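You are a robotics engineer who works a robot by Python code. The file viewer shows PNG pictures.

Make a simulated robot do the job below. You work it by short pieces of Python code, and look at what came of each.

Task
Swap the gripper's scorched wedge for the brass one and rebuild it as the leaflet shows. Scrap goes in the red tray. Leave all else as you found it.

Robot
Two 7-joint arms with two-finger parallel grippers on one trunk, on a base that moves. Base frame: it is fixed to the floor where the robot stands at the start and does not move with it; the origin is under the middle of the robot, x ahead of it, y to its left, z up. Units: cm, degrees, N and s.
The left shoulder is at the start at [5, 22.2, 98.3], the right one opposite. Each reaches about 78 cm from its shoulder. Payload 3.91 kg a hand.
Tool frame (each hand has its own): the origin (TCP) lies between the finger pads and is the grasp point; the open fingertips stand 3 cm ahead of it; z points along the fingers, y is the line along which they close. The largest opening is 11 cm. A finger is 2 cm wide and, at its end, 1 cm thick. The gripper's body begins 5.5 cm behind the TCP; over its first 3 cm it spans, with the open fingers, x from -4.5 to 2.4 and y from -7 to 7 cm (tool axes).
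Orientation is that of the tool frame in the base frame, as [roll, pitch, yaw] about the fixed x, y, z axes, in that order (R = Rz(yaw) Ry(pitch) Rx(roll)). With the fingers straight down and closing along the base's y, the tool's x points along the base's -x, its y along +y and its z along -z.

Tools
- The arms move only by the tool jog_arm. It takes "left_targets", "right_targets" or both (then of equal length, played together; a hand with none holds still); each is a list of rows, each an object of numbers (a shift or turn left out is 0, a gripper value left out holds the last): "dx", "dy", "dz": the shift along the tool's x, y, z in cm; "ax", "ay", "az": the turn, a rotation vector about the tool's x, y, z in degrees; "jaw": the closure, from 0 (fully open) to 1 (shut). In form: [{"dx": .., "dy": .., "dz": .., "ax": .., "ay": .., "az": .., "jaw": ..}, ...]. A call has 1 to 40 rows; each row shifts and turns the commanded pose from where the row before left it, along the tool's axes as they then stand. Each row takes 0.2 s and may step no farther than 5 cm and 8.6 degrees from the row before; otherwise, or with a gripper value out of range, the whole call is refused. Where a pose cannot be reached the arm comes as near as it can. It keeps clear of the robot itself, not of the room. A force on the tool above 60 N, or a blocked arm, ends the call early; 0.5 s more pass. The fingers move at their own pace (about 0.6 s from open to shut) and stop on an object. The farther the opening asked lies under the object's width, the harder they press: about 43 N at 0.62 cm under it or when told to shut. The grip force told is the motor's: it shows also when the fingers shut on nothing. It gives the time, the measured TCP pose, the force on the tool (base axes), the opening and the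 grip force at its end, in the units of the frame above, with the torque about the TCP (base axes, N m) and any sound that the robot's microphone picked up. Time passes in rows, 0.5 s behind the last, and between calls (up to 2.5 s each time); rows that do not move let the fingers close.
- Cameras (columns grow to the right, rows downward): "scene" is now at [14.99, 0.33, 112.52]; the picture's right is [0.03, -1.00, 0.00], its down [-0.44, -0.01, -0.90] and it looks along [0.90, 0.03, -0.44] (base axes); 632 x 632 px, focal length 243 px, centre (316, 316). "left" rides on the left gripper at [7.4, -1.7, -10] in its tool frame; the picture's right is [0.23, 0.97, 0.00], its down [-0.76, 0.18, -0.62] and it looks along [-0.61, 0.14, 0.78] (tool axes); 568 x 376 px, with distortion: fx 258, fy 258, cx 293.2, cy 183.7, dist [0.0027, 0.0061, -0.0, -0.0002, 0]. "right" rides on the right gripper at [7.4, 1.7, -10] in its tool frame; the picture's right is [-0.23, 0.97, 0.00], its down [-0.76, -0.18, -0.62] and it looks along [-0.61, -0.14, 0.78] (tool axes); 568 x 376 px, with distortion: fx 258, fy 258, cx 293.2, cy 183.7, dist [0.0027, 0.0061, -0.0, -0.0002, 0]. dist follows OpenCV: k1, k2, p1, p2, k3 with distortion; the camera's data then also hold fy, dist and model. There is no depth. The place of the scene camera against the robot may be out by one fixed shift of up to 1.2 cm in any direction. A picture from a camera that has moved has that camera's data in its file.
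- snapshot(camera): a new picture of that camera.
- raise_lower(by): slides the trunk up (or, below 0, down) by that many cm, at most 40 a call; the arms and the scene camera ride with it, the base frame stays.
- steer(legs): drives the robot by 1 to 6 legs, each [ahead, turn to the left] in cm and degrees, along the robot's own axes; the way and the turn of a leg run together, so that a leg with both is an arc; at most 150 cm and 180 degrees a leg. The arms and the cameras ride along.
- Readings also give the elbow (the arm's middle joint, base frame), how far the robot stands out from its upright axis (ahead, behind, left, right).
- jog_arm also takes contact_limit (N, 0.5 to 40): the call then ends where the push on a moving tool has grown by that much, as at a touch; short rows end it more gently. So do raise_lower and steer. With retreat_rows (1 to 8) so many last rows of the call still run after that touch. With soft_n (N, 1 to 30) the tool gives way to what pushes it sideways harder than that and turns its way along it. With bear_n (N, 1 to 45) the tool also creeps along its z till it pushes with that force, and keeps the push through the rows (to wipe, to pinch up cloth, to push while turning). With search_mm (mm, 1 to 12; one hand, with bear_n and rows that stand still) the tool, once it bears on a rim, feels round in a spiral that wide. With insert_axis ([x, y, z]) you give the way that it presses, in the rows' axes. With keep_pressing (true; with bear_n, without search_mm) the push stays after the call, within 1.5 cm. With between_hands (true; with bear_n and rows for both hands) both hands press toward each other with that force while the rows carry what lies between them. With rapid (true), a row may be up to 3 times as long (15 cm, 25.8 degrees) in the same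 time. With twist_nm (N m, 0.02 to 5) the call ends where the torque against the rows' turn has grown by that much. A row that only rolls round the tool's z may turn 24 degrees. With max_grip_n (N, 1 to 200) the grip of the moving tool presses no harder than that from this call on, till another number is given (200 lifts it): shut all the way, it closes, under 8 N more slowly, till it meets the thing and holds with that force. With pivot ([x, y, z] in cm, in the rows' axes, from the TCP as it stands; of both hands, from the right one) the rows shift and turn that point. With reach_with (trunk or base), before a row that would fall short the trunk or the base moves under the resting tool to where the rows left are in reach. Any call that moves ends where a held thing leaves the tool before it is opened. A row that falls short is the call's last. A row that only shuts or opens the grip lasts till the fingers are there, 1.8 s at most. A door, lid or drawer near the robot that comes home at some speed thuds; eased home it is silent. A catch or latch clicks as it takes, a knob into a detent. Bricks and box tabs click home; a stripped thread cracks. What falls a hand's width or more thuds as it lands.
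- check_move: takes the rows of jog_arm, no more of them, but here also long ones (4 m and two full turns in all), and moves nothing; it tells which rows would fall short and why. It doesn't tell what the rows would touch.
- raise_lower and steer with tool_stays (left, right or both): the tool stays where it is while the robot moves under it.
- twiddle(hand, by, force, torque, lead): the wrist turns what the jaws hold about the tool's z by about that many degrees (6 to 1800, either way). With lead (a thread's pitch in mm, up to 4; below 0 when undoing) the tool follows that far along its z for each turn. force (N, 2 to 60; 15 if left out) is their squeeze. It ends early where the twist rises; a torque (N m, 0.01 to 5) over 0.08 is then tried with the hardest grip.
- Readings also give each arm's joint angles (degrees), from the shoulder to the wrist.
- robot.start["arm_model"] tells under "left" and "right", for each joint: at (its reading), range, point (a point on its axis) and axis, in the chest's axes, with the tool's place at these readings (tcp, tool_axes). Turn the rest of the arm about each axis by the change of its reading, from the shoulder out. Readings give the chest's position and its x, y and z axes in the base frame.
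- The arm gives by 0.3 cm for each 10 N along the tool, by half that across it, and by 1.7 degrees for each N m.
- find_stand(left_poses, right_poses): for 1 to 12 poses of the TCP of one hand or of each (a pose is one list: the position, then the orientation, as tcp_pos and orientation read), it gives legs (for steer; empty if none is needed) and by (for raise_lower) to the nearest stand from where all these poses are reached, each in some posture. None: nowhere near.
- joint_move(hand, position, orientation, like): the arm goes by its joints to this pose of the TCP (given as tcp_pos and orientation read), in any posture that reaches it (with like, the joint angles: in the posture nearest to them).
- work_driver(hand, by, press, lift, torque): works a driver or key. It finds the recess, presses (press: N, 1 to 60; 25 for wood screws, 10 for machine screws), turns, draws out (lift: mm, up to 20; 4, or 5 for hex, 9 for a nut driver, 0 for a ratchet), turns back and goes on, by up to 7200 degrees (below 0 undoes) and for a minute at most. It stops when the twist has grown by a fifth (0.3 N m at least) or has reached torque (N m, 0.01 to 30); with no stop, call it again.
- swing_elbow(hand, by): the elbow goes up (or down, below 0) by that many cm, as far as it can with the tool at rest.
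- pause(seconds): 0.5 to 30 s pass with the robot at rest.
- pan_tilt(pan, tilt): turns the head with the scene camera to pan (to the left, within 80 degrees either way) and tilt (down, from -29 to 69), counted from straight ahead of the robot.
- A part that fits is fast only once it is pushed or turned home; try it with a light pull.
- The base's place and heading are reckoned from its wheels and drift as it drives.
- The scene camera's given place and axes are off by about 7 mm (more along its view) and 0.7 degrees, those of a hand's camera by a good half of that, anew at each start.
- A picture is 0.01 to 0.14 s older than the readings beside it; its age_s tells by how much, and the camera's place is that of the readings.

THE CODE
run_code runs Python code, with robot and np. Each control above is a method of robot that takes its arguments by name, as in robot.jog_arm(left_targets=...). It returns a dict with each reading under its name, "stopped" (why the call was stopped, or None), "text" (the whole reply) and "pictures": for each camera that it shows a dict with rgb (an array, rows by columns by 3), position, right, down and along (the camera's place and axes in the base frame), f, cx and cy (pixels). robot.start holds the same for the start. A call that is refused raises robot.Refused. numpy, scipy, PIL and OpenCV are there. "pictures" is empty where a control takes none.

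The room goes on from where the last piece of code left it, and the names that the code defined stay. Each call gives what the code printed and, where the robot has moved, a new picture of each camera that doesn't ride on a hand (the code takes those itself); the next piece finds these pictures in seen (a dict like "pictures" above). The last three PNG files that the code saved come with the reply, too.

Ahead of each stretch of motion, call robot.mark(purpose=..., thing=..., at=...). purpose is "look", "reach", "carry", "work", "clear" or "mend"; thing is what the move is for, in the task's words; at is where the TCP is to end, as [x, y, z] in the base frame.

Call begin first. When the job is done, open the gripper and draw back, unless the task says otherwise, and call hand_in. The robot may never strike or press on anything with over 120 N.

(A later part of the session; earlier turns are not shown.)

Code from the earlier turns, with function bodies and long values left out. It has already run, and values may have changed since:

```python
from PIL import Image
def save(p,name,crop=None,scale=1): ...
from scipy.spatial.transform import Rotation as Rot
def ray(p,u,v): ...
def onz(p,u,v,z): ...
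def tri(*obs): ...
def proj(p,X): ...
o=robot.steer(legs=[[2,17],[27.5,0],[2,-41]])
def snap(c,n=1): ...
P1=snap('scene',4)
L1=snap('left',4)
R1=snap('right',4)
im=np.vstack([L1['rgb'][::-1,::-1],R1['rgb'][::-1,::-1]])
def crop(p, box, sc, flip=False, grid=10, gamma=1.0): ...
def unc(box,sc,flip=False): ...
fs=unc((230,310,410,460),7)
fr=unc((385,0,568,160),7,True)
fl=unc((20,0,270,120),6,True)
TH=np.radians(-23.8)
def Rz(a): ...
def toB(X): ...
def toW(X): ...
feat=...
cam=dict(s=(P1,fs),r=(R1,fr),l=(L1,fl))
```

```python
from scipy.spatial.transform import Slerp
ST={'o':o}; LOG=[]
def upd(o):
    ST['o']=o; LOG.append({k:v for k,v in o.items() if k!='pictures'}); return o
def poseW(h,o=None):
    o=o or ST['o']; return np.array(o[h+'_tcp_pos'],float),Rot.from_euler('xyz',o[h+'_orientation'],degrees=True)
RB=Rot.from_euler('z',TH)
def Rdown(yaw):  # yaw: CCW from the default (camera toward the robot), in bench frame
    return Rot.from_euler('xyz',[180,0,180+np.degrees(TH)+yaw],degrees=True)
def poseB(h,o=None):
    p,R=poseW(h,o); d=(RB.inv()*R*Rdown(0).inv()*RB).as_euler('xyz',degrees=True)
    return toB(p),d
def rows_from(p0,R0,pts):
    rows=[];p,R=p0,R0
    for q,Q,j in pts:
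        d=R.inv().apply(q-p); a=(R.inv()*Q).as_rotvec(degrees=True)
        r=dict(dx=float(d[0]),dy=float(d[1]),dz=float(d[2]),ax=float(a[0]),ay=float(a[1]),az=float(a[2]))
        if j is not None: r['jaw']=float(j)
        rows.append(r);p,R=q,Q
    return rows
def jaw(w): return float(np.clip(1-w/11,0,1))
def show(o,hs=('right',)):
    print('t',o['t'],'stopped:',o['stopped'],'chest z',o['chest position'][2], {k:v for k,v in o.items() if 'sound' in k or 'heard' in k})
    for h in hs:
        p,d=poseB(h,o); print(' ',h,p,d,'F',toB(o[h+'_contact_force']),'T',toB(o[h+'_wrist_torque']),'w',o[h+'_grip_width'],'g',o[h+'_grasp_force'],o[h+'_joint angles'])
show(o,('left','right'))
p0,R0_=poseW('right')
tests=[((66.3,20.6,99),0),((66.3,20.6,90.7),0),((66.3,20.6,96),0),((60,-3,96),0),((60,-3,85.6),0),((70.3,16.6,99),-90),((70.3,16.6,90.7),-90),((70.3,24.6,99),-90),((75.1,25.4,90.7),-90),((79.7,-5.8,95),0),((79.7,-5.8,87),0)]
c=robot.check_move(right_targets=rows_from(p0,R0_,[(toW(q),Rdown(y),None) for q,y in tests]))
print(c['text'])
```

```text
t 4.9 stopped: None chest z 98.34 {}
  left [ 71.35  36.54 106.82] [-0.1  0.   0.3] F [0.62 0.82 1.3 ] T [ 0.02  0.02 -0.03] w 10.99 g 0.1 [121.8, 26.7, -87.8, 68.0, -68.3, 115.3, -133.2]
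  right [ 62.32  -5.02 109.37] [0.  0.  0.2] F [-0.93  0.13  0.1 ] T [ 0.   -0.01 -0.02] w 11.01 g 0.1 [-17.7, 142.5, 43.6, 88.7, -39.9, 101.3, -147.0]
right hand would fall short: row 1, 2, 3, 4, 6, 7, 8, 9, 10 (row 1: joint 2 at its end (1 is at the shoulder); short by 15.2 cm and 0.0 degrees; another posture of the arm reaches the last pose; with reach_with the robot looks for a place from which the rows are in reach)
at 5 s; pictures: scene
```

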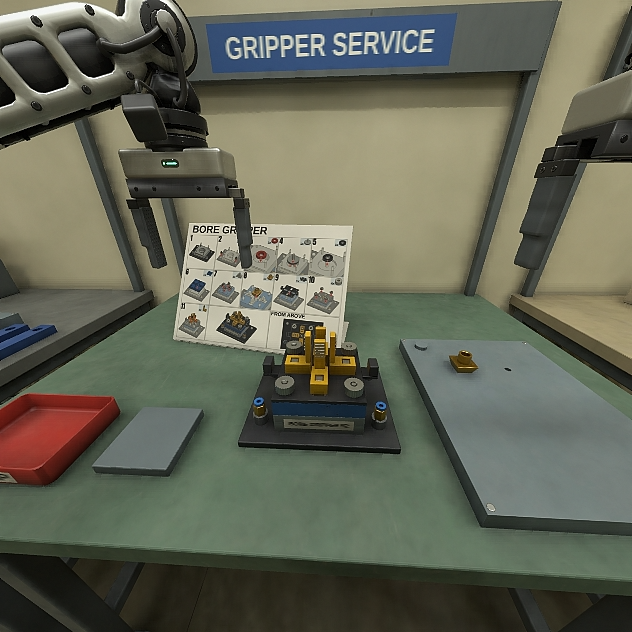

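```python
from scipy.optimize import least_squares, minimize
AM=robot.start['arm_model']
def fk(h,q,full=False):
    m=AM[h]; R=np.eye(3); t=np.zeros(3); pts=[]
    for i in range(7):
        a=np.array(m['axis'][i]);a=a/np.linalg.norm(a);pt=np.array(m['point'][i])
        pts.append(R@pt+t)
        Ri=Rot.from_rotvec(a*np.radians(q[i]-m['at'][i])).as_matrix()
        t=t+R@(pt-Ri@pt); R=R@Ri
    p=R@np.array(m['tcp'])+t; A=R@np.array(m['tool_axes']).T
    return (p,A,pts) if full else (p,A)
def chest(o=None,dz=0):
    o=o or ST['o']; return np.array(o['chest position'])+[0,0,dz],np.array(o['chest axes']).T
c0,CA=chest()
for h in ('left','right'):
    p_,A_=fk(h,o[h+'_joint angles']); print(c0+CA@p_,o[h+'_tcp_pos'])
def ik(h,pB,R,q0,dz=0,w=0.02):
    c,CA=chest(dz=dz); pt=CA.T@(toW(pB)-c); At=CA.T@R.as_matrix()
    rg=np.array(AM[h]['range']); mid=rg.mean(1); half=(rg[:,1]-rg[:,0])/2
    def f(q):
        p,A=fk(h,q); return np.r_[p-pt,Rot.from_matrix(A@At.T).as_rotvec()*30,w*5*((q-mid)/half)**3]
    s=least_squares(f,np.clip(q0,rg[:,0]+1,rg[:,1]-1),bounds=(rg[:,0],rg[:,1]))
    return s.x,np.linalg.norm(s.fun[:6]),toB(c+CA@fk(h,s.x,True)[2][3])
for dz in (0,12,22):
    print('dz',dz); q=np.array([70,40,40,70,-60,90,-60.])
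    for pB,y in tests:
        q,e,el=ik('right',pB,Rdown(y),q,dz); print(pB,y,q.round(0),round(e,2),el.round(0))
```

```text
[ 79.98   4.68 106.82] [80.03, 4.64, 106.82]
[ 54.87 -29.61 109.36] [54.99, -29.74, 109.37]
dz 0
(66.3, 20.6, 99) 0 [ 125.   10. -100.   79.  -56.   94. -113.] 0.0 [ 54.  -5. 115.]
(66.3, 20.6, 90.7) 0 [ 115.   12. -100.   88.  -65.   87. -107.] 0.0 [ 56.  -6. 111.]
(66.3, 20.6, 96) 0 [ 121.   11. -100.   83.  -59.   91. -110.] 0.0 [ 55.  -6. 113.]
(60, -3, 96) 0 [ 127.   57. -100.  115.  -63.  101. -121.] 0.0 [ 44. -26. 109.]
(60, -3, 85.6) 0 [ 109.   61.  -99.  123.  -78.   92. -119.] 0.0 [ 45. -27. 103.]
(70.3, 16.6, 99) -90 [ 124.   13. -104.   73.  -56.   95.  -32.] 0.0 [ 54.  -7. 115.]
(70.3, 16.6, 90.7) -90 [ 115.   16. -103.   83.  -66.   88.  -26.] 0.0 [ 56.  -8. 110.]
(70.3, 24.6, 99) -90 [ 122.   -2. -102.   59.  -56.   96.  -30.] 0.0 [ 55.   1. 114.]
(75.1, 25.4, 90.7) -90 [ 109.   -6. -100.   50.  -68.   93.  -35.] 0.0 [ 57.   3. 107.]
(79.7, -5.8, 95) 0 [ 114.   32. -104.   59.  -72.  100. -154.] 0.0 [ 53. -16. 109.]
(79.7, -5.8, 87) 0 [ 105.   36. -101.   66.  -78.   93. -151.] 0.0 [ 54. -18. 104.]
dz 12
(66.3, 20.6, 99) 0 [ 110.   13. -101.   90.  -70.   84. -105.] 0.0 [ 57.  -7. 120.]
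(66.3, 20.6, 90.7) 0 [  99.   13. -102.   92.  -82.   80. -102.] 0.0 [ 58.  -7. 114.]
(66.3, 20.6, 96) 0 [ 106.   13. -101.   91.  -74.   82. -104.] 0.0 [ 58.  -7. 118.]
(60, -3, 96) 0 [ 106.   62.  -99.  124.  -81.   90. -118.] 0.0 [ 45. -27. 114.]
(60, -3, 85.6) 0 [  85.   62.  -96.  123.  -98.   82. -117.] 0.0 [ 45. -27. 109.]
(70.3, 16.6, 99) -90 [ 110.   17. -103.   85.  -70.   85.  -24.] 0.0 [ 57.  -9. 120.]
(70.3, 16.6, 90.7) -90 [  98.   17. -102.   87.  -82.   81.  -22.] 0.0 [ 58.  -9. 114.]
(70.3, 24.6, 99) -90 [ 108.    2. -101.   72.  -70.   86.  -22.] 0.0 [ 58.  -1. 119.]
(75.1, 25.4, 90.7) -90 [ 94.  -4. -99.  56. -82.  85. -31.] 0.0 [ 59.   2. 112.]
(79.7, -5.8, 95) 0 [  99.   37. -100.   68.  -82.   89. -150.] 0.0 [ 54. -19. 114.]
(79.7, -5.8, 87) 0 [  89.   37.  -97.   68.  -88.   83. -149.] 0.0 [ 54. -19. 110.]
dz 22
(66.3, 20.6, 99) 0 [  96.   13. -102.   92.  -84.   79. -102.] 0.0 [ 59.  -7. 123.]
(66.3, 20.6, 90.7) 0 [  84.   12. -102.   88.  -96.   76. -102.] 0.0 [ 59.  -6. 117.]
(66.3, 20.6, 96) 0 [  92.   12. -102.   91.  -88.   78. -102.] 0.0 [ 59.  -7. 121.]
(60, -3, 96) 0 [  86.   62.  -96.  123.  -97.   83. -117.] 0.0 [ 45. -27. 119.]
(60, -3, 85.6) 0 [  67.   58.  -95.  116. -112.   74. -118.] 0.0 [ 45. -26. 113.]
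(70.3, 16.6, 99) -90 [  96.   17. -102.   87.  -84.   80.  -21.] 0.0 [ 58.  -9. 123.]
(70.3, 16.6, 90.7) -90 [  83.   16. -101.   83.  -95.   77.  -22.] 0.0 [ 58.  -9. 117.]
(70.3, 24.6, 99) -90 [  94.    3. -101.   74.  -83.   81.  -19.] 0.0 [ 59.  -2. 122.]
(75.1, 25.4, 90.7) -90 [ 80.  -5. -97.  51. -94.  79. -33.] 0.0 [ 58.   3. 115.]
(79.7, -5.8, 95) 0 [  86.   37.  -97.   67.  -89.   81. -150.] 0.0 [ 54. -18. 119.]
(79.7, -5.8, 87) 0 [  77.   34.  -95.   60.  -94.   74. -152.] 0.0 [ 54. -17. 114.]
at 5 s; pictures: none, as the robot has not moved
```

```python
q0=np.array(o['right_joint angles'])
q1,e,el=ik('right',(65.5,20.6,102),Rdown(0),np.array([110,13,-101,90,-70,84,-105.]),12)
c,CA=chest(dz=12)
for s in np.linspace(0,1,11):
    p_,A_,pts=fk('right',q0+(q1-q0)*s,True); print(round(s,1),toB(c+CA@p_),RB.inv().apply(CA@A_[:,2]),toB(c+CA@pts[3]))
print(q1)
q=np.array(o['left_joint angles'])
for pB,y in [((62,50,108),0),((70.3,20.6,100),0),((70.3,20.6,90),0),((61,61,86),0),((70.3,20.6,90),-45),((70.3,20.6,90),-90),((70.3,28.8,90),0)]:
    q,e,el=ik('left',pB,Rdown(y),q,12); print(pB,y,q.round(0),round(e,2),el.round(0))
```

```text
0.0 [ 62.15  -4.95 121.36] [ 0.  0. -1.] [ 38.08 -19.2  133.2 ]
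0.1 [ 60.67 -14.71 121.64] [ 0.11  0.15 -0.98] [ 32.57 -24.54 129.84]
0.2 [ 59.14 -21.56 118.41] [ 0.2   0.31 -0.93] [ 29.13 -28.62 124.23]
0.3 [ 59.34 -24.22 113.  ] [ 0.23  0.48 -0.85] [ 28.56 -31.15 117.57]
0.4 [ 61.69 -22.3  107.54] [ 0.2   0.63 -0.75] [ 31.02 -31.98 111.31]
0.5 [ 65.19 -16.28 103.85] [ 0.11  0.73 -0.67] [ 35.98 -31.05 106.8 ]
0.6 [ 68.15  -7.48 102.5 ] [-0.03  0.76 -0.65] [ 42.33 -28.46 105.  ]
0.7 [ 69.22   2.27 102.78] [-0.16  0.7  -0.7 ] [ 48.7  -24.4  106.24]
0.8 [ 68.27  11.11 103.26] [-0.23  0.54 -0.81] [ 53.71 -19.19 110.19]
0.9 [ 66.44  17.49 102.93] [-0.18  0.29 -0.94] [ 56.36 -13.15 115.95]
1.0 [ 65.49  20.6  102.  ] [-0. -0. -1.] [ 56.15  -6.67 122.29]
[ 114.61   12.61 -100.23   90.12  -65.97   85.81 -105.29]
(62, 50, 108) 0 [ 126.   64. -101.  108.  -68.  105. -135.] 0.0 [ 41.  68. 119.]
(70.3, 20.6, 100) 0 [ 110.   11. -101.   80.  -70.   87. -114.] 0.0 [ 57.  46. 120.]
(70.3, 20.6, 90) 0 [  96.   12. -101.   83.  -82.   81. -111.] 0.0 [ 58.  47. 113.]
(61, 61, 86) 0 [  69.   83.  -78.  108.  -95.   83. -154.] 0.0 [ 34.  72. 109.]
(70.3, 20.6, 90) -45 [  95.   12. -100.   83.  -84.   82. -156.] 0.0 [ 58.  47. 113.]
(70.3, 20.6, 90) -90 [ 104.   12. -110.  102.  -90.   71. -172.] 8.82 [ 58.  47. 117.]
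(70.3, 28.8, 90) 0 [  97.   26. -102.   92.  -84.   81. -115.] 0.0 [ 56.  54. 113.]
at 5 s; pictures: none, as the robot has not moved
```

```python
def plan(h,wps,vmax=3.5,amax=7.5,r=2.0,w=None,wspan=(0,1),n=None,start=None,ease=True):
    """wps: list of (pB, Rotation or yaw). Rounded polyline with eased speed. w: final opening"""
    p0,R0=start if start else poseW(h)
    Ps=[p0]+[toW(q) for q,_ in wps]; Rs=[R0]+[(y if isinstance(y,Rot) else Rdown(y)) for _,y in wps]
    S=[0]
    for i in range(1,len(Ps)):
        S.append(S[-1]+max(np.linalg.norm(Ps[i]-Ps[i-1])/vmax,(Rs[i-1].inv()*Rs[i]).magnitude()*180/np.pi/amax,1e-3))
    S=np.array(S); sl=Slerp(S,Rot.concatenate(Rs)); Ps=np.array(Ps)
    lin=lambda s: np.array([np.interp(s,S,Ps[:,k]) for k in range(3)])
    def pos(s):
        for i in range(1,len(S)-1):
            la,lb=np.linalg.norm(Ps[i]-Ps[i-1]),np.linalg.norm(Ps[i+1]-Ps[i])
            if min(la,lb)<1e-3: continue
            a=(S[i]-S[i-1])*min(r/la,.5); b=(S[i+1]-S[i])*min(r/lb,.5)
            if S[i]-a<s<S[i]+b:
                t=.5*(s-S[i]+a)/a if s<S[i] else .5+.5*(s-S[i])/b
                return (1-t)**2*lin(S[i]-a)+2*t*(1-t)*Ps[i]+t*t*lin(S[i]+b)
        return lin(s)
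    T=S[-1]; N=n or int(np.ceil(T+(2 if ease else 0))); N=max(N,1)
    tt=np.arange(N)+.5; vel=np.minimum(1,np.minimum(tt,N-tt)/2.) if ease else np.ones(N)
    ss=np.cumsum(vel)/vel.sum()*T; ss[-1]=T
    pts=[]; w0=ST['o'][h+'_grip_width']
    for s in ss:
        j=None
        if w is not None and s/T>=wspan[0]: j=jaw(w)
        pts.append((pos(s),sl(min(s,T)),j))
    return rows_from(p0,R0,pts)
def jog(h,rows,**k):
    o=upd(robot.jog_arm(**{h+'_targets':rows},**k)); show(o,(h,)); return o
def go(h,wps,kw={},**k): return jog(h,plan(h,wps,**k),**kw)
def mark(p,t,at): robot.mark(purpose=p,thing=t,at=[float(x) for x in toW(at)])
mark('reach','front yellow finger',(65.5,20.6,102))
o=upd(robot.raise_lower(by=12)); show(o,('left','right'))
mark('clear','left hand, to wait beside the unit',(66,50,110))
go('left',[((66,50,110),0)])
mark('reach','front yellow finger',(65.5,20.6,102))
o=upd(robot.joint_move(hand='right',position=[float(x) for x in toW((65.5,20.6,102))],orientation=[float(x) for x in Rdown(0).as_euler('xyz',degrees=True)],like=[float(x) for x in q1]))
print(o['text']); show(o)
R2=snap('right',3); save(R2['rgb'][::-1,::-1],'a.png',None,2.5)
```

```text
t 6.9 stopped: None chest z 110.06 {}
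  left [ 71.44  36.57 118.75] [-0.1  0.   0.3] F [ 0.15 -0.59 -0.2 ] T [-0.03  0.03  0.02] w 10.99 g 0.1 [122.0, 26.6, -87.8, 67.6, -68.2, 115.4, -133.4]
  right [ 62.31  -5.06 121.29] [0.  0.  0.2] F [-0.17  0.14  0.1 ] T [ 0.    0.   -0.01] w 11.01 g 0.0 [-17.8, 142.7, 43.7, 88.3, -39.9, 101.6, -147.1]
t 8.8 stopped: None chest z 110.29 {}
  left [ 66.07  50.   110.09] [-0.1 -0.1  0.3] F [-1.13 -0.17 -0.1 ] T [ 0.03  0.01 -0.02] w 10.99 g 0.0 [127.0, 57.0, -103.6, 96.2, -68.2, 105.4, -140.2]
Traceback (most recent call last):
  File "code11", line 38, in <module>
    o=upd(robot.joint_move(hand='right',position=[float(x) for x in toW((65.5,20.6,102))],orientation=[float(x) for x in Rdown(0).as_euler('xyz',degrees=True)],like=[float(x) for x in q1]))
          ~~~~~~~~~~~~~~~~^^^^^^^^^^^^^^^^^^^^^^^^^^^^^^^^^^^^^^^^^^^^^^^^^^^^^^^^^^^^^^^^^^^^^^^^^^^^^^^^^^^^^^^^^^^^^^^^^^^^^^^^^^^^^^^^^^^^^^^^^^^^^^^^^^^^^^^^^^^^^^^^^^^^^^^^^^^^^^^^^^
Refused: it found no way there; nothing moved
at 9 s; pictures: scene
```

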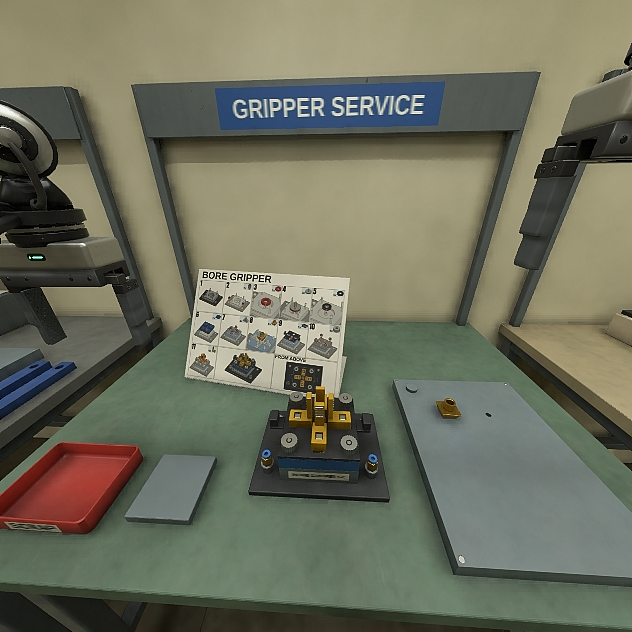

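```python
P2=seen['scene']
o=ST['o']; q0=np.array(o['right_joint angles']); c,CA=chest()
def ikj(h,pB,R,q0,j,val):
    c,CA=chest(); pt=CA.T@(toW(pB)-c); At=CA.T@R.as_matrix(); rg=np.array(AM[h]['range'])
    def f(q):
        p,A=fk(h,q); return np.r_[p-pt,Rot.from_matrix(A@At.T).as_rotvec()*30,(q[j]-val)*.1]
    s=least_squares(f,np.clip(q0,rg[:,0]+1,rg[:,1]-1),bounds=(rg[:,0],rg[:,1])); return s.x,np.linalg.norm(s.fun)
def dev(h,qa,qb):
    c,CA=chest(); Ps=np.array([toB(c+CA@fk(h,qa+(qb-qa)*s)[0]) for s in np.linspace(0,1,21)])
    a,b=Ps[0],Ps[-1]; t=np.clip((Ps-a)@(b-a)/((b-a)@(b-a)),0,1)
    return np.linalg.norm(Ps-(a+t[:,None]*(b-a)),axis=1).max(), Ps[:,2].min()
for tgt in [(65.5,20.6,102),(64,20.6,104),(62,15,104)]:
  print(tgt)
  for j3 in (-120,-100,-90,-80,-70,-60,-50,-40):
    q,e=ikj('right',tgt,Rdown(0),q1,2,j3); print(q.round(0),round(e,2),np.round(dev('right',q0,q),1))
```

```text
(65.5, 20.6, 102)
[ 130.    7. -120.   90.  -47.   72. -115.] 0.0 [ 20.1 102. ]
[ 115.   13. -100.   90.  -66.   86. -105.] 0.0 [ 22.1 102. ]
[ 106.   13.  -90.   90.  -74.   94. -102.] 0.0 [ 23.2 100.9]
[  98.   13.  -80.   90.  -82.  102. -101.] 0.0 [24.3 99.4]
[  90.   10.  -70.   90.  -90.  110. -100.] 0.0 [25.5 97.8]
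[  86.    9.  -64.   90.  -95.  115. -100.] 0.42 [26.4 96.7]
[  85.    9.  -64.   91.  -95.  115. -100.] 1.4 [26.4 96.7]
[  85.    9.  -63.   91.  -95.  115. -100.] 2.38 [26.4 96.6]
(64, 20.6, 104)
[ 135.    7. -120.   92.  -44.   72. -115.] 0.0 [ 19.2 104. ]
[ 118.   13. -100.   92.  -63.   86. -104.] 0.0 [ 21.1 104. ]
[ 110.   14.  -90.   92.  -70.   94. -101.] 0.0 [ 22. 103.]
[102.  13. -80.  92. -78. 102. -98.] 0.0 [ 23.  101.4]
[ 94.  11. -70.  92. -85. 110. -97.] 0.0 [24.2 99.8]
[ 89.   9. -65.  92. -90. 115. -97.] 0.48 [24.9 98.8]
[ 89.   9. -64.  93. -90. 115. -97.] 1.46 [24.9 98.8]
[ 88.   9. -64.  93. -90. 115. -97.] 2.44 [24.9 98.8]
(62, 15, 104)
[ 137.   19. -120.  104.  -48.   72. -113.] 0.0 [ 18.5 104. ]
[ 120.   24. -100.  104.  -63.   86. -103.] 0.0 [ 20.1 104. ]
[ 111.   25.  -90.  104.  -69.   94. -100.] 0.0 [ 20.8 104. ]
[103.  24. -80. 104. -75. 102. -97.] 0.0 [ 21.6 102.8]
[ 94.  22. -70. 104. -81. 110. -96.] 0.0 [ 22.5 101.4]
[ 89.  20. -64. 104. -84. 115. -95.] 0.4 [ 23.1 100.6]
[ 88.  20. -63. 105. -85. 115. -95.] 1.37 [ 23.1 100.5]
[ 88.  21. -63. 105. -85. 115. -95.] 2.35 [ 23.1 100.5]
at 9 s; pictures: none, as the robot has not moved
```

```python
tgt=(62.5,16,103.5)
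q,e=ikj('right',tgt,Rdown(0),q1,2,-116); print(q,dev('right',q0,q))
mark('reach','front yellow finger',tgt)
o=upd(robot.joint_move(hand='right',position=[float(x) for x in toW(tgt)],orientation=[float(x) for x in Rdown(0).as_euler('xyz',degrees=True)],like=[float(x) for x in q]))
print(o['text']); show(o)
def hs(h='right',n=3):
    q=snap(h,n); q['tcp']=poseW(h); q['w']=ST['o'][h+'_grip_width']; q['hand']=h; return q
R2=hs(); save(R2['rgb'][::-1,::-1],'a.png',None,2.5)
```

```text
[ 132.31   18.17 -116.    102.3   -51.79   74.41 -110.5 ] (np.float64(19.104435246554416), np.float64(103.50149721553653))
Traceback (most recent call last):
  File "code13", line 5, in <module>
    o=upd(robot.joint_move(hand='right',position=[float(x) for x in toW(tgt)],orientation=[float(x) for x in Rdown(0).as_euler('xyz',degrees=True)],like=[float(x) for x in q]))
          ~~~~~~~~~~~~~~~~^^^^^^^^^^^^^^^^^^^^^^^^^^^^^^^^^^^^^^^^^^^^^^^^^^^^^^^^^^^^^^^^^^^^^^^^^^^^^^^^^^^^^^^^^^^^^^^^^^^^^^^^^^^^^^^^^^^^^^^^^^^^^^^^^^^^^^^^^^^^^^^^^^^^^
Refused: it found no way there; nothing moved
at 9 s; pictures: scene
```

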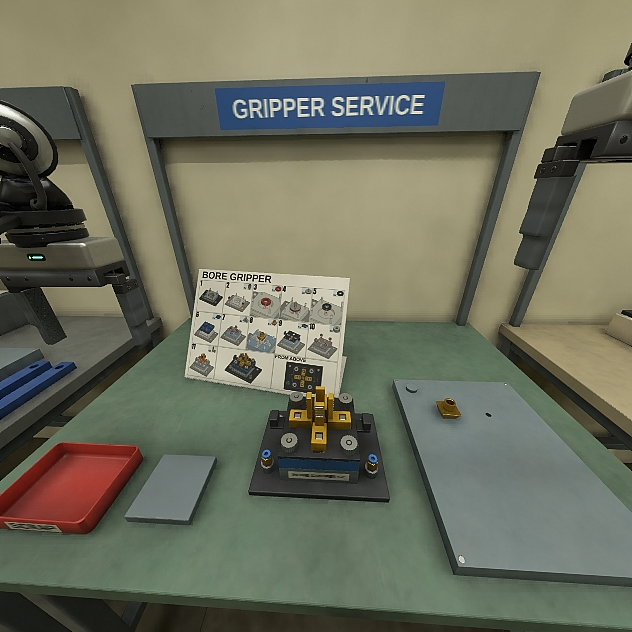

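```python
def dev2(h,qa,qb):
    c,CA=chest(); F=[fk(h,qa+(qb-qa)*s) for s in np.linspace(0,1,21)]
    tilt=max(np.degrees(np.arccos(min(1,-(CA@A[:,2])[2]))) for p,A in F)
    return (*dev(h,qa,qb),tilt)
for tgt in [(62,8,104),(62,0,104),(58,0,104),(60,-5,104),(55,5,104),(56,12,104)]:
  print(tgt)
  for j3 in (-130,-115,-100,-85,-70):
    q,e=ikj('right',tgt,Rdown(0),q1,2,j3); print(q.round(0),round(e,2),np.round(dev2('right',q0,q),1))
p0,R0_=poseW('right')
for pth in ([(62,-5,104),(65.5,20.6,102)],[(58,-15,102),(58,-15,96),(65.5,20.6,102)]):
    print(robot.check_move(right_targets=rows_from(p0,R0_,[(toW(q),Rdown(0),None) for q in pth]))['text'])
```

```text
(62, 8, 104)
[ 144.   28. -130.  111.  -47.   70. -122.] 0.0 [ 18.7 104.   51.7]
[ 132.   34. -115.  111.  -58.   80. -114.] 0.0 [ 19.8 104.   44.2]
[ 120.   37. -100.  111.  -65.   90. -109.] 0.0 [ 20.6 104.   38.3]
[ 107.   38.  -85.  111.  -72.   99. -105.] 0.0 [ 21.2 103.5  33.3]
[  94.   36.  -70.  111.  -78.  110. -102.] 0.0 [ 22.  102.3  29.3]
(62, 0, 104)
[ 143.   44. -130.  114.  -56.   79. -127.] 0.0 [ 20.5 103.7  41.6]
[ 132.   49. -115.  114.  -63.   87. -122.] 0.0 [ 21.  103.8  35.7]
[ 119.   52. -100.  114.  -68.   95. -118.] 0.0 [ 21.3 103.6  30.8]
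[ 107.   52.  -85.  114.  -73.  102. -115.] 0.0 [ 21.4 103.3  26.6]
[  95.   50.  -70.  114.  -77.  110. -113.] 0.0 [ 21.4 102.9  23.3]
(58, 0, 104)
[ 148.   48. -130.  123.  -56.   79. -122.] 0.0 [ 19.4 104.   39.8]
[ 135.   53. -115.  123.  -61.   87. -117.] 0.0 [ 19.8 104.   34.2]
[ 123.   56. -100.  123.  -66.   95. -113.] 0.0 [ 19.9 104.   29.5]
[ 110.   56.  -85.  123.  -69.  101. -110.] 0.0 [ 19.9 103.9  25.5]
[  97.   54.  -70.  123.  -72.  109. -107.] 0.0 [ 19.7 103.6  22.3]
(60, -5, 104)
[ 146.   56. -130.  118.  -61.   86. -129.] 0.0 [ 20.  103.6  34.9]
[ 134.   61. -115.  118.  -66.   93. -126.] 0.0 [ 20.2 103.6  29.9]
[ 121.   62. -100.  118.  -69.   99. -123.] 0.0 [ 20.1 103.5  25.6]
[ 108.   63.  -85.  118.  -72.  104. -121.] 0.0 [ 19.9 103.5  22. ]
[  96.   61.  -70.  119.  -75.  110. -119.] 0.0 [ 19.5 103.4  19. ]
(55, 5, 104)
[ 152.   38. -130.  127.  -49.   71. -115.] 0.0 [ 17.5 104.   46.6]
[ 139.   44. -115.  127.  -56.   80. -108.] 0.0 [ 18.3 104.   39.8]
[ 125.   47. -100.  127.  -61.   89. -102.] 0.0 [ 18.6 104.   34.4]
[112.  48. -85. 127. -65.  98. -98.] 0.0 [ 18.9 104.   29.9]
[ 98.  46. -70. 127. -69. 107. -94.] 0.0 [ 19.1 104.   26.4]
(56, 12, 104)
[ 153.   20. -130.  120.  -38.   62. -116.] 0.0 [ 16.  104.   57.9]
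[ 139.   28. -115.  120.  -51.   73. -104.] 0.0 [ 17.2 104.   49. ]
[ 125.   32. -100.  120.  -60.   84.  -96.] 0.0 [ 18.1 104.   42.2]
[111.  33. -85. 120. -67.  95. -91.] 0.0 [ 19.  104.   36.7]
[ 97.  30. -70. 120. -73. 107. -87.] 0.0 [ 20.  103.5  32.4]
right hand would fall short: row 2 (row 2: joint 1, 2 at its end (1 is at the shoulder); short by 10.8 cm and 0.0 degrees; another posture of the arm reaches the last pose; with reach_with the robot looks for a place from which the rows are in reach)
right hand would fall short: row 3 (row 3: joint 1, 2 at its end (1 is at the shoulder); short by 10.8 cm and 0.0 degrees; another posture of the arm reaches the last pose; with reach_with the robot looks for a place from which the rows are in reach)
at 9 s; pictures: scene
```

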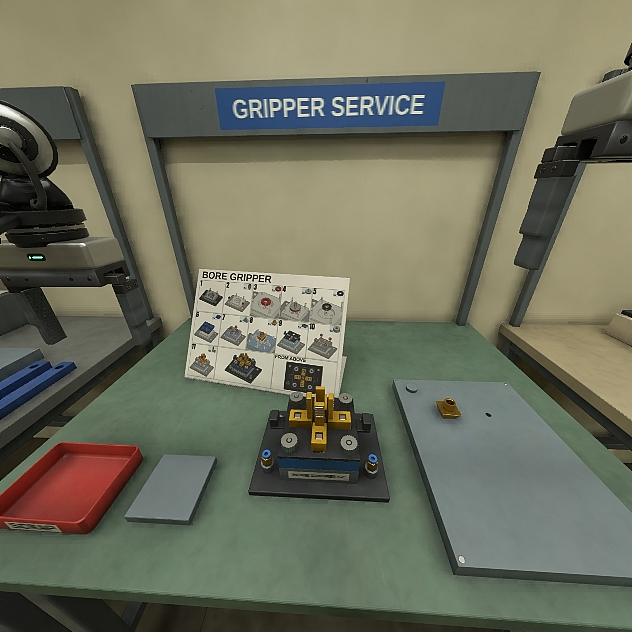

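```python
cands=[]
for tgt in [(58,18,104),(56,12,104),(54,16,106),(55,5,104),(52,8,106),(58,0,104),(52,0,108),(54,-5,110)]:
    for j3 in (-105,-85):
        q,e=ikj('right',tgt,Rdown(0),q1,2,j3)
        if e<.05: cands.append((tgt,q))
done=False
for tgt,q in cands:
    try:
        mark('reach','front yellow finger',tgt)
        o=upd(robot.joint_move(hand='right',position=[float(x) for x in toW(tgt)],orientation=[float(x) for x in Rdown(0).as_euler('xyz',degrees=True)],like=[float(x) for x in q]))
        print('ok',tgt,q); show(o); done=True; break
    except robot.Refused as ex: print(tgt,q.round(0),np.round(dev2('right',q0,q),1),ex)
```

```text
(58, 18, 104) [ 128.   19. -105.  109.  -56.   79.  -98.] [ 18.2 104.   50.8] it found no way there; nothing moved
(58, 18, 104) [109.  20. -85. 109. -69.  95. -90.] [ 19.8 104.   42. ] it found no way there; nothing moved
(56, 12, 104) [ 130.   31. -105.  120.  -57.   80.  -99.] [ 17.9 104.   44.3] it found no way there; nothing moved
(56, 12, 104) [111.  33. -85. 120. -67.  95. -91.] [ 19.  104.   36.7] it found no way there; nothing moved
(54, 16, 106) [ 136.   23. -105.  117.  -50.   77.  -96.] [ 16.6 106.   51.2] it found no way there; nothing moved
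(54, 16, 106) [116.  25. -85. 117. -62.  93. -86.] [ 17.9 106.   42.7] it found no way there; nothing moved
ok (55, 5, 104) [ 129.87   46.74 -105.    127.22  -59.78   86.28 -103.91]
t 14.1 stopped: None chest z 110.26 {}
  right [ 54.93   4.9  103.91] [ 0.3  0.1 -0. ] F [-0.09 -0.04  0.2 ] T [ 0.05  0.02 -0.02] w 11.01 g 0.0 [126.1, 47.7, -100.6, 127.3, -61.0, 88.8, -102.8]
at 14 s; pictures: scene
```

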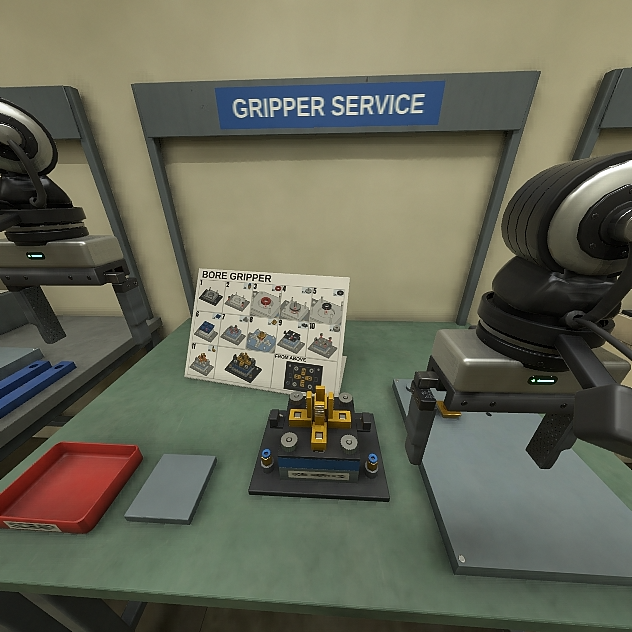

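```python
def hs(h='right',n=3):
    q=snap(h,n); q['tcp']=poseW(h); q['w']=ST['o'][h+'_grip_width']; q['hand']=h; return q
P3=seen['scene']
R2=hs(); save(R2['rgb'][::-1,::-1],'a.png',None,2.5)
mark('reach','front yellow finger',(66.2,20.7,90.8))
go('right',[((64,19.5,100.5),-1),((65.8,20.7,97.5),-1.2)],w=4.2)
R3=hs(); save(R3['rgb'][::-1,::-1],'b.png',None,2.5)
```

```text
t 16.4 stopped: None chest z 110.24 {}
  right [65.84 20.67 97.59] [-0.3  0.1 -1.1] F [-0.42 -0.29  0.3 ] T [ 0.   -0.01  0.  ] w 4.22 g 0.2 [112.0, 11.8, -104.9, 91.6, -68.4, 80.3, -103.7]
at 16 s; pictures: scene, a.png, b.png
```

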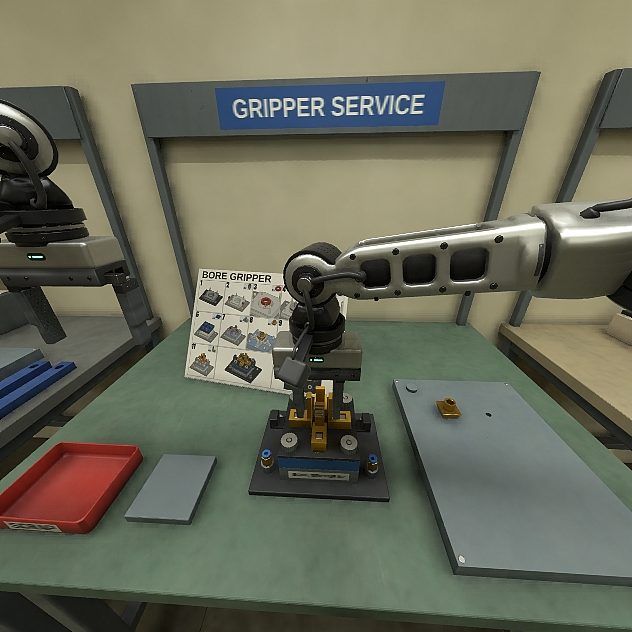

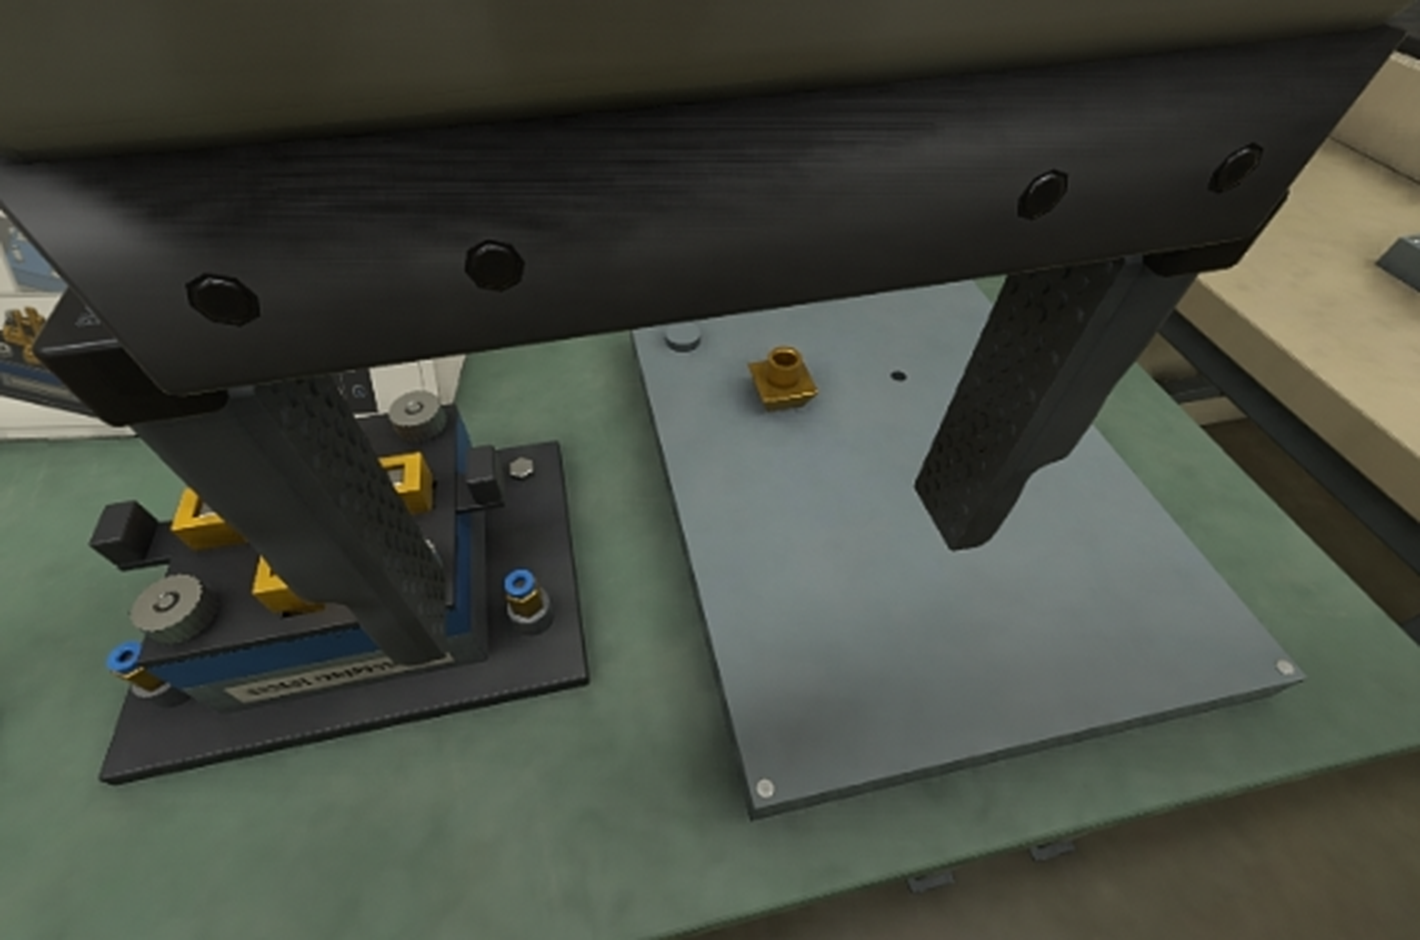

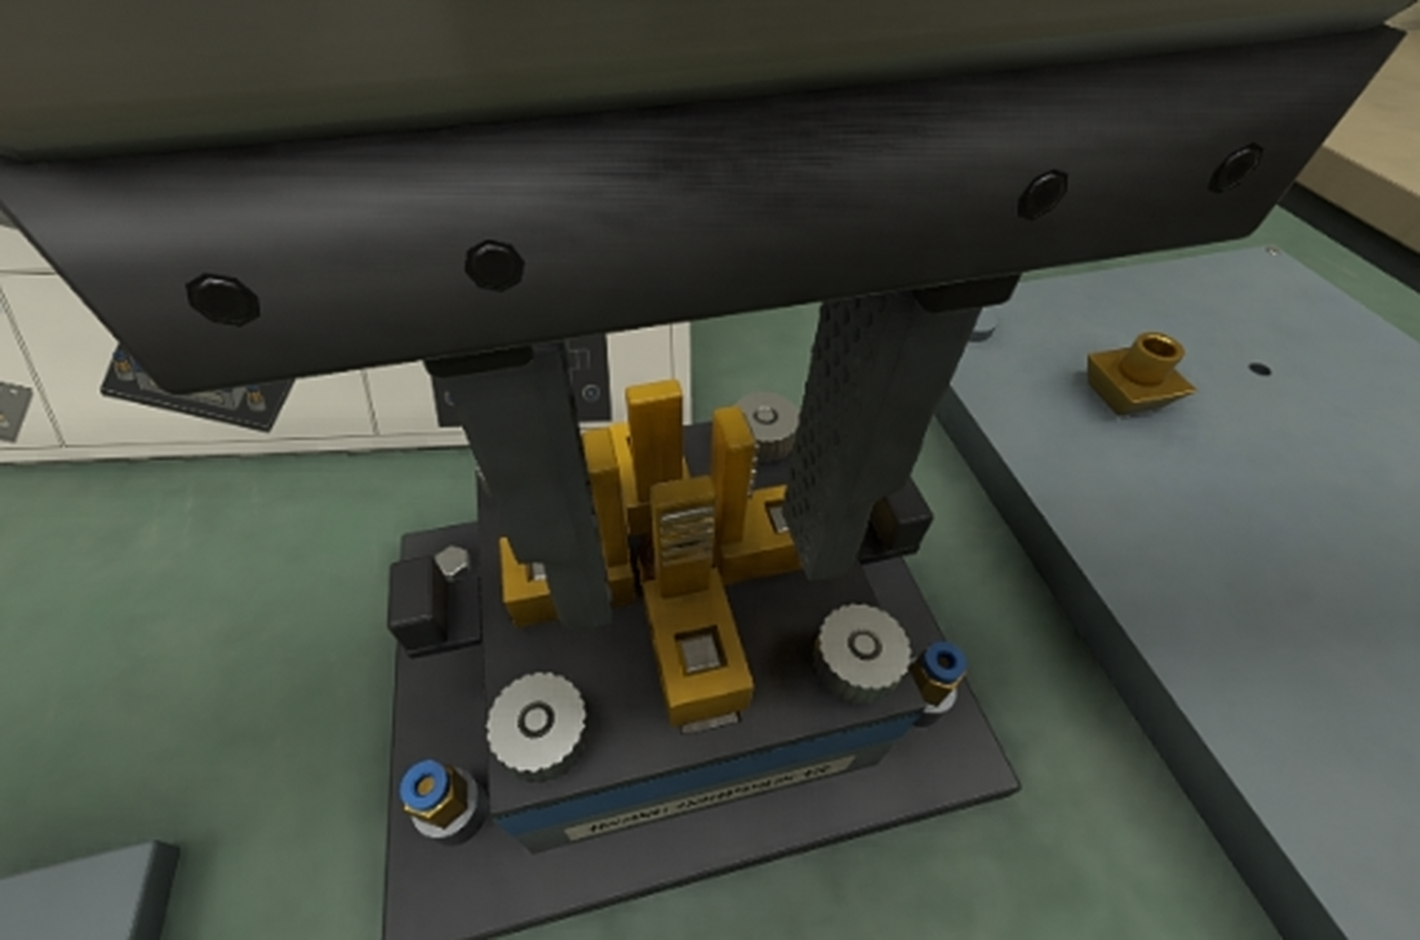

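```python
B3=(170,25,420,235); crop(R3,B3,6,True,gamma=.65).save('a.png')
B2=(320,55,540,225); crop(R2,B2,6,True,gamma=.65).save('b.png')
B2b=(30,40,310,260); crop(R2,B2b,5,True,gamma=.65).save('c.png')
for q in (R1,R2,R3):
    R=q.get('tcp',poseW('right',LOG[0] if False else None))
for q in (R2,R3):
    p_,R_=q['tcp']; print(R_.inv().apply(q['position']-p_),R_.inv().apply([q['right'],q['down'],q['along']]).round(4).tolist())
```

```text
[  7.27   1.6  -10.11] [[-0.226, 0.9741, 0.0027], [-0.7604, -0.1747, -0.6256], [-0.6088, -0.1434, 0.7802]]
[  7.26   1.68 -10.04] [[-0.2259, 0.9742, 0.0012], [-0.7616, -0.1759, -0.6237], [-0.6073, -0.1417, 0.7817]]
at 16 s; pictures: a.png, b.png, c.png
```

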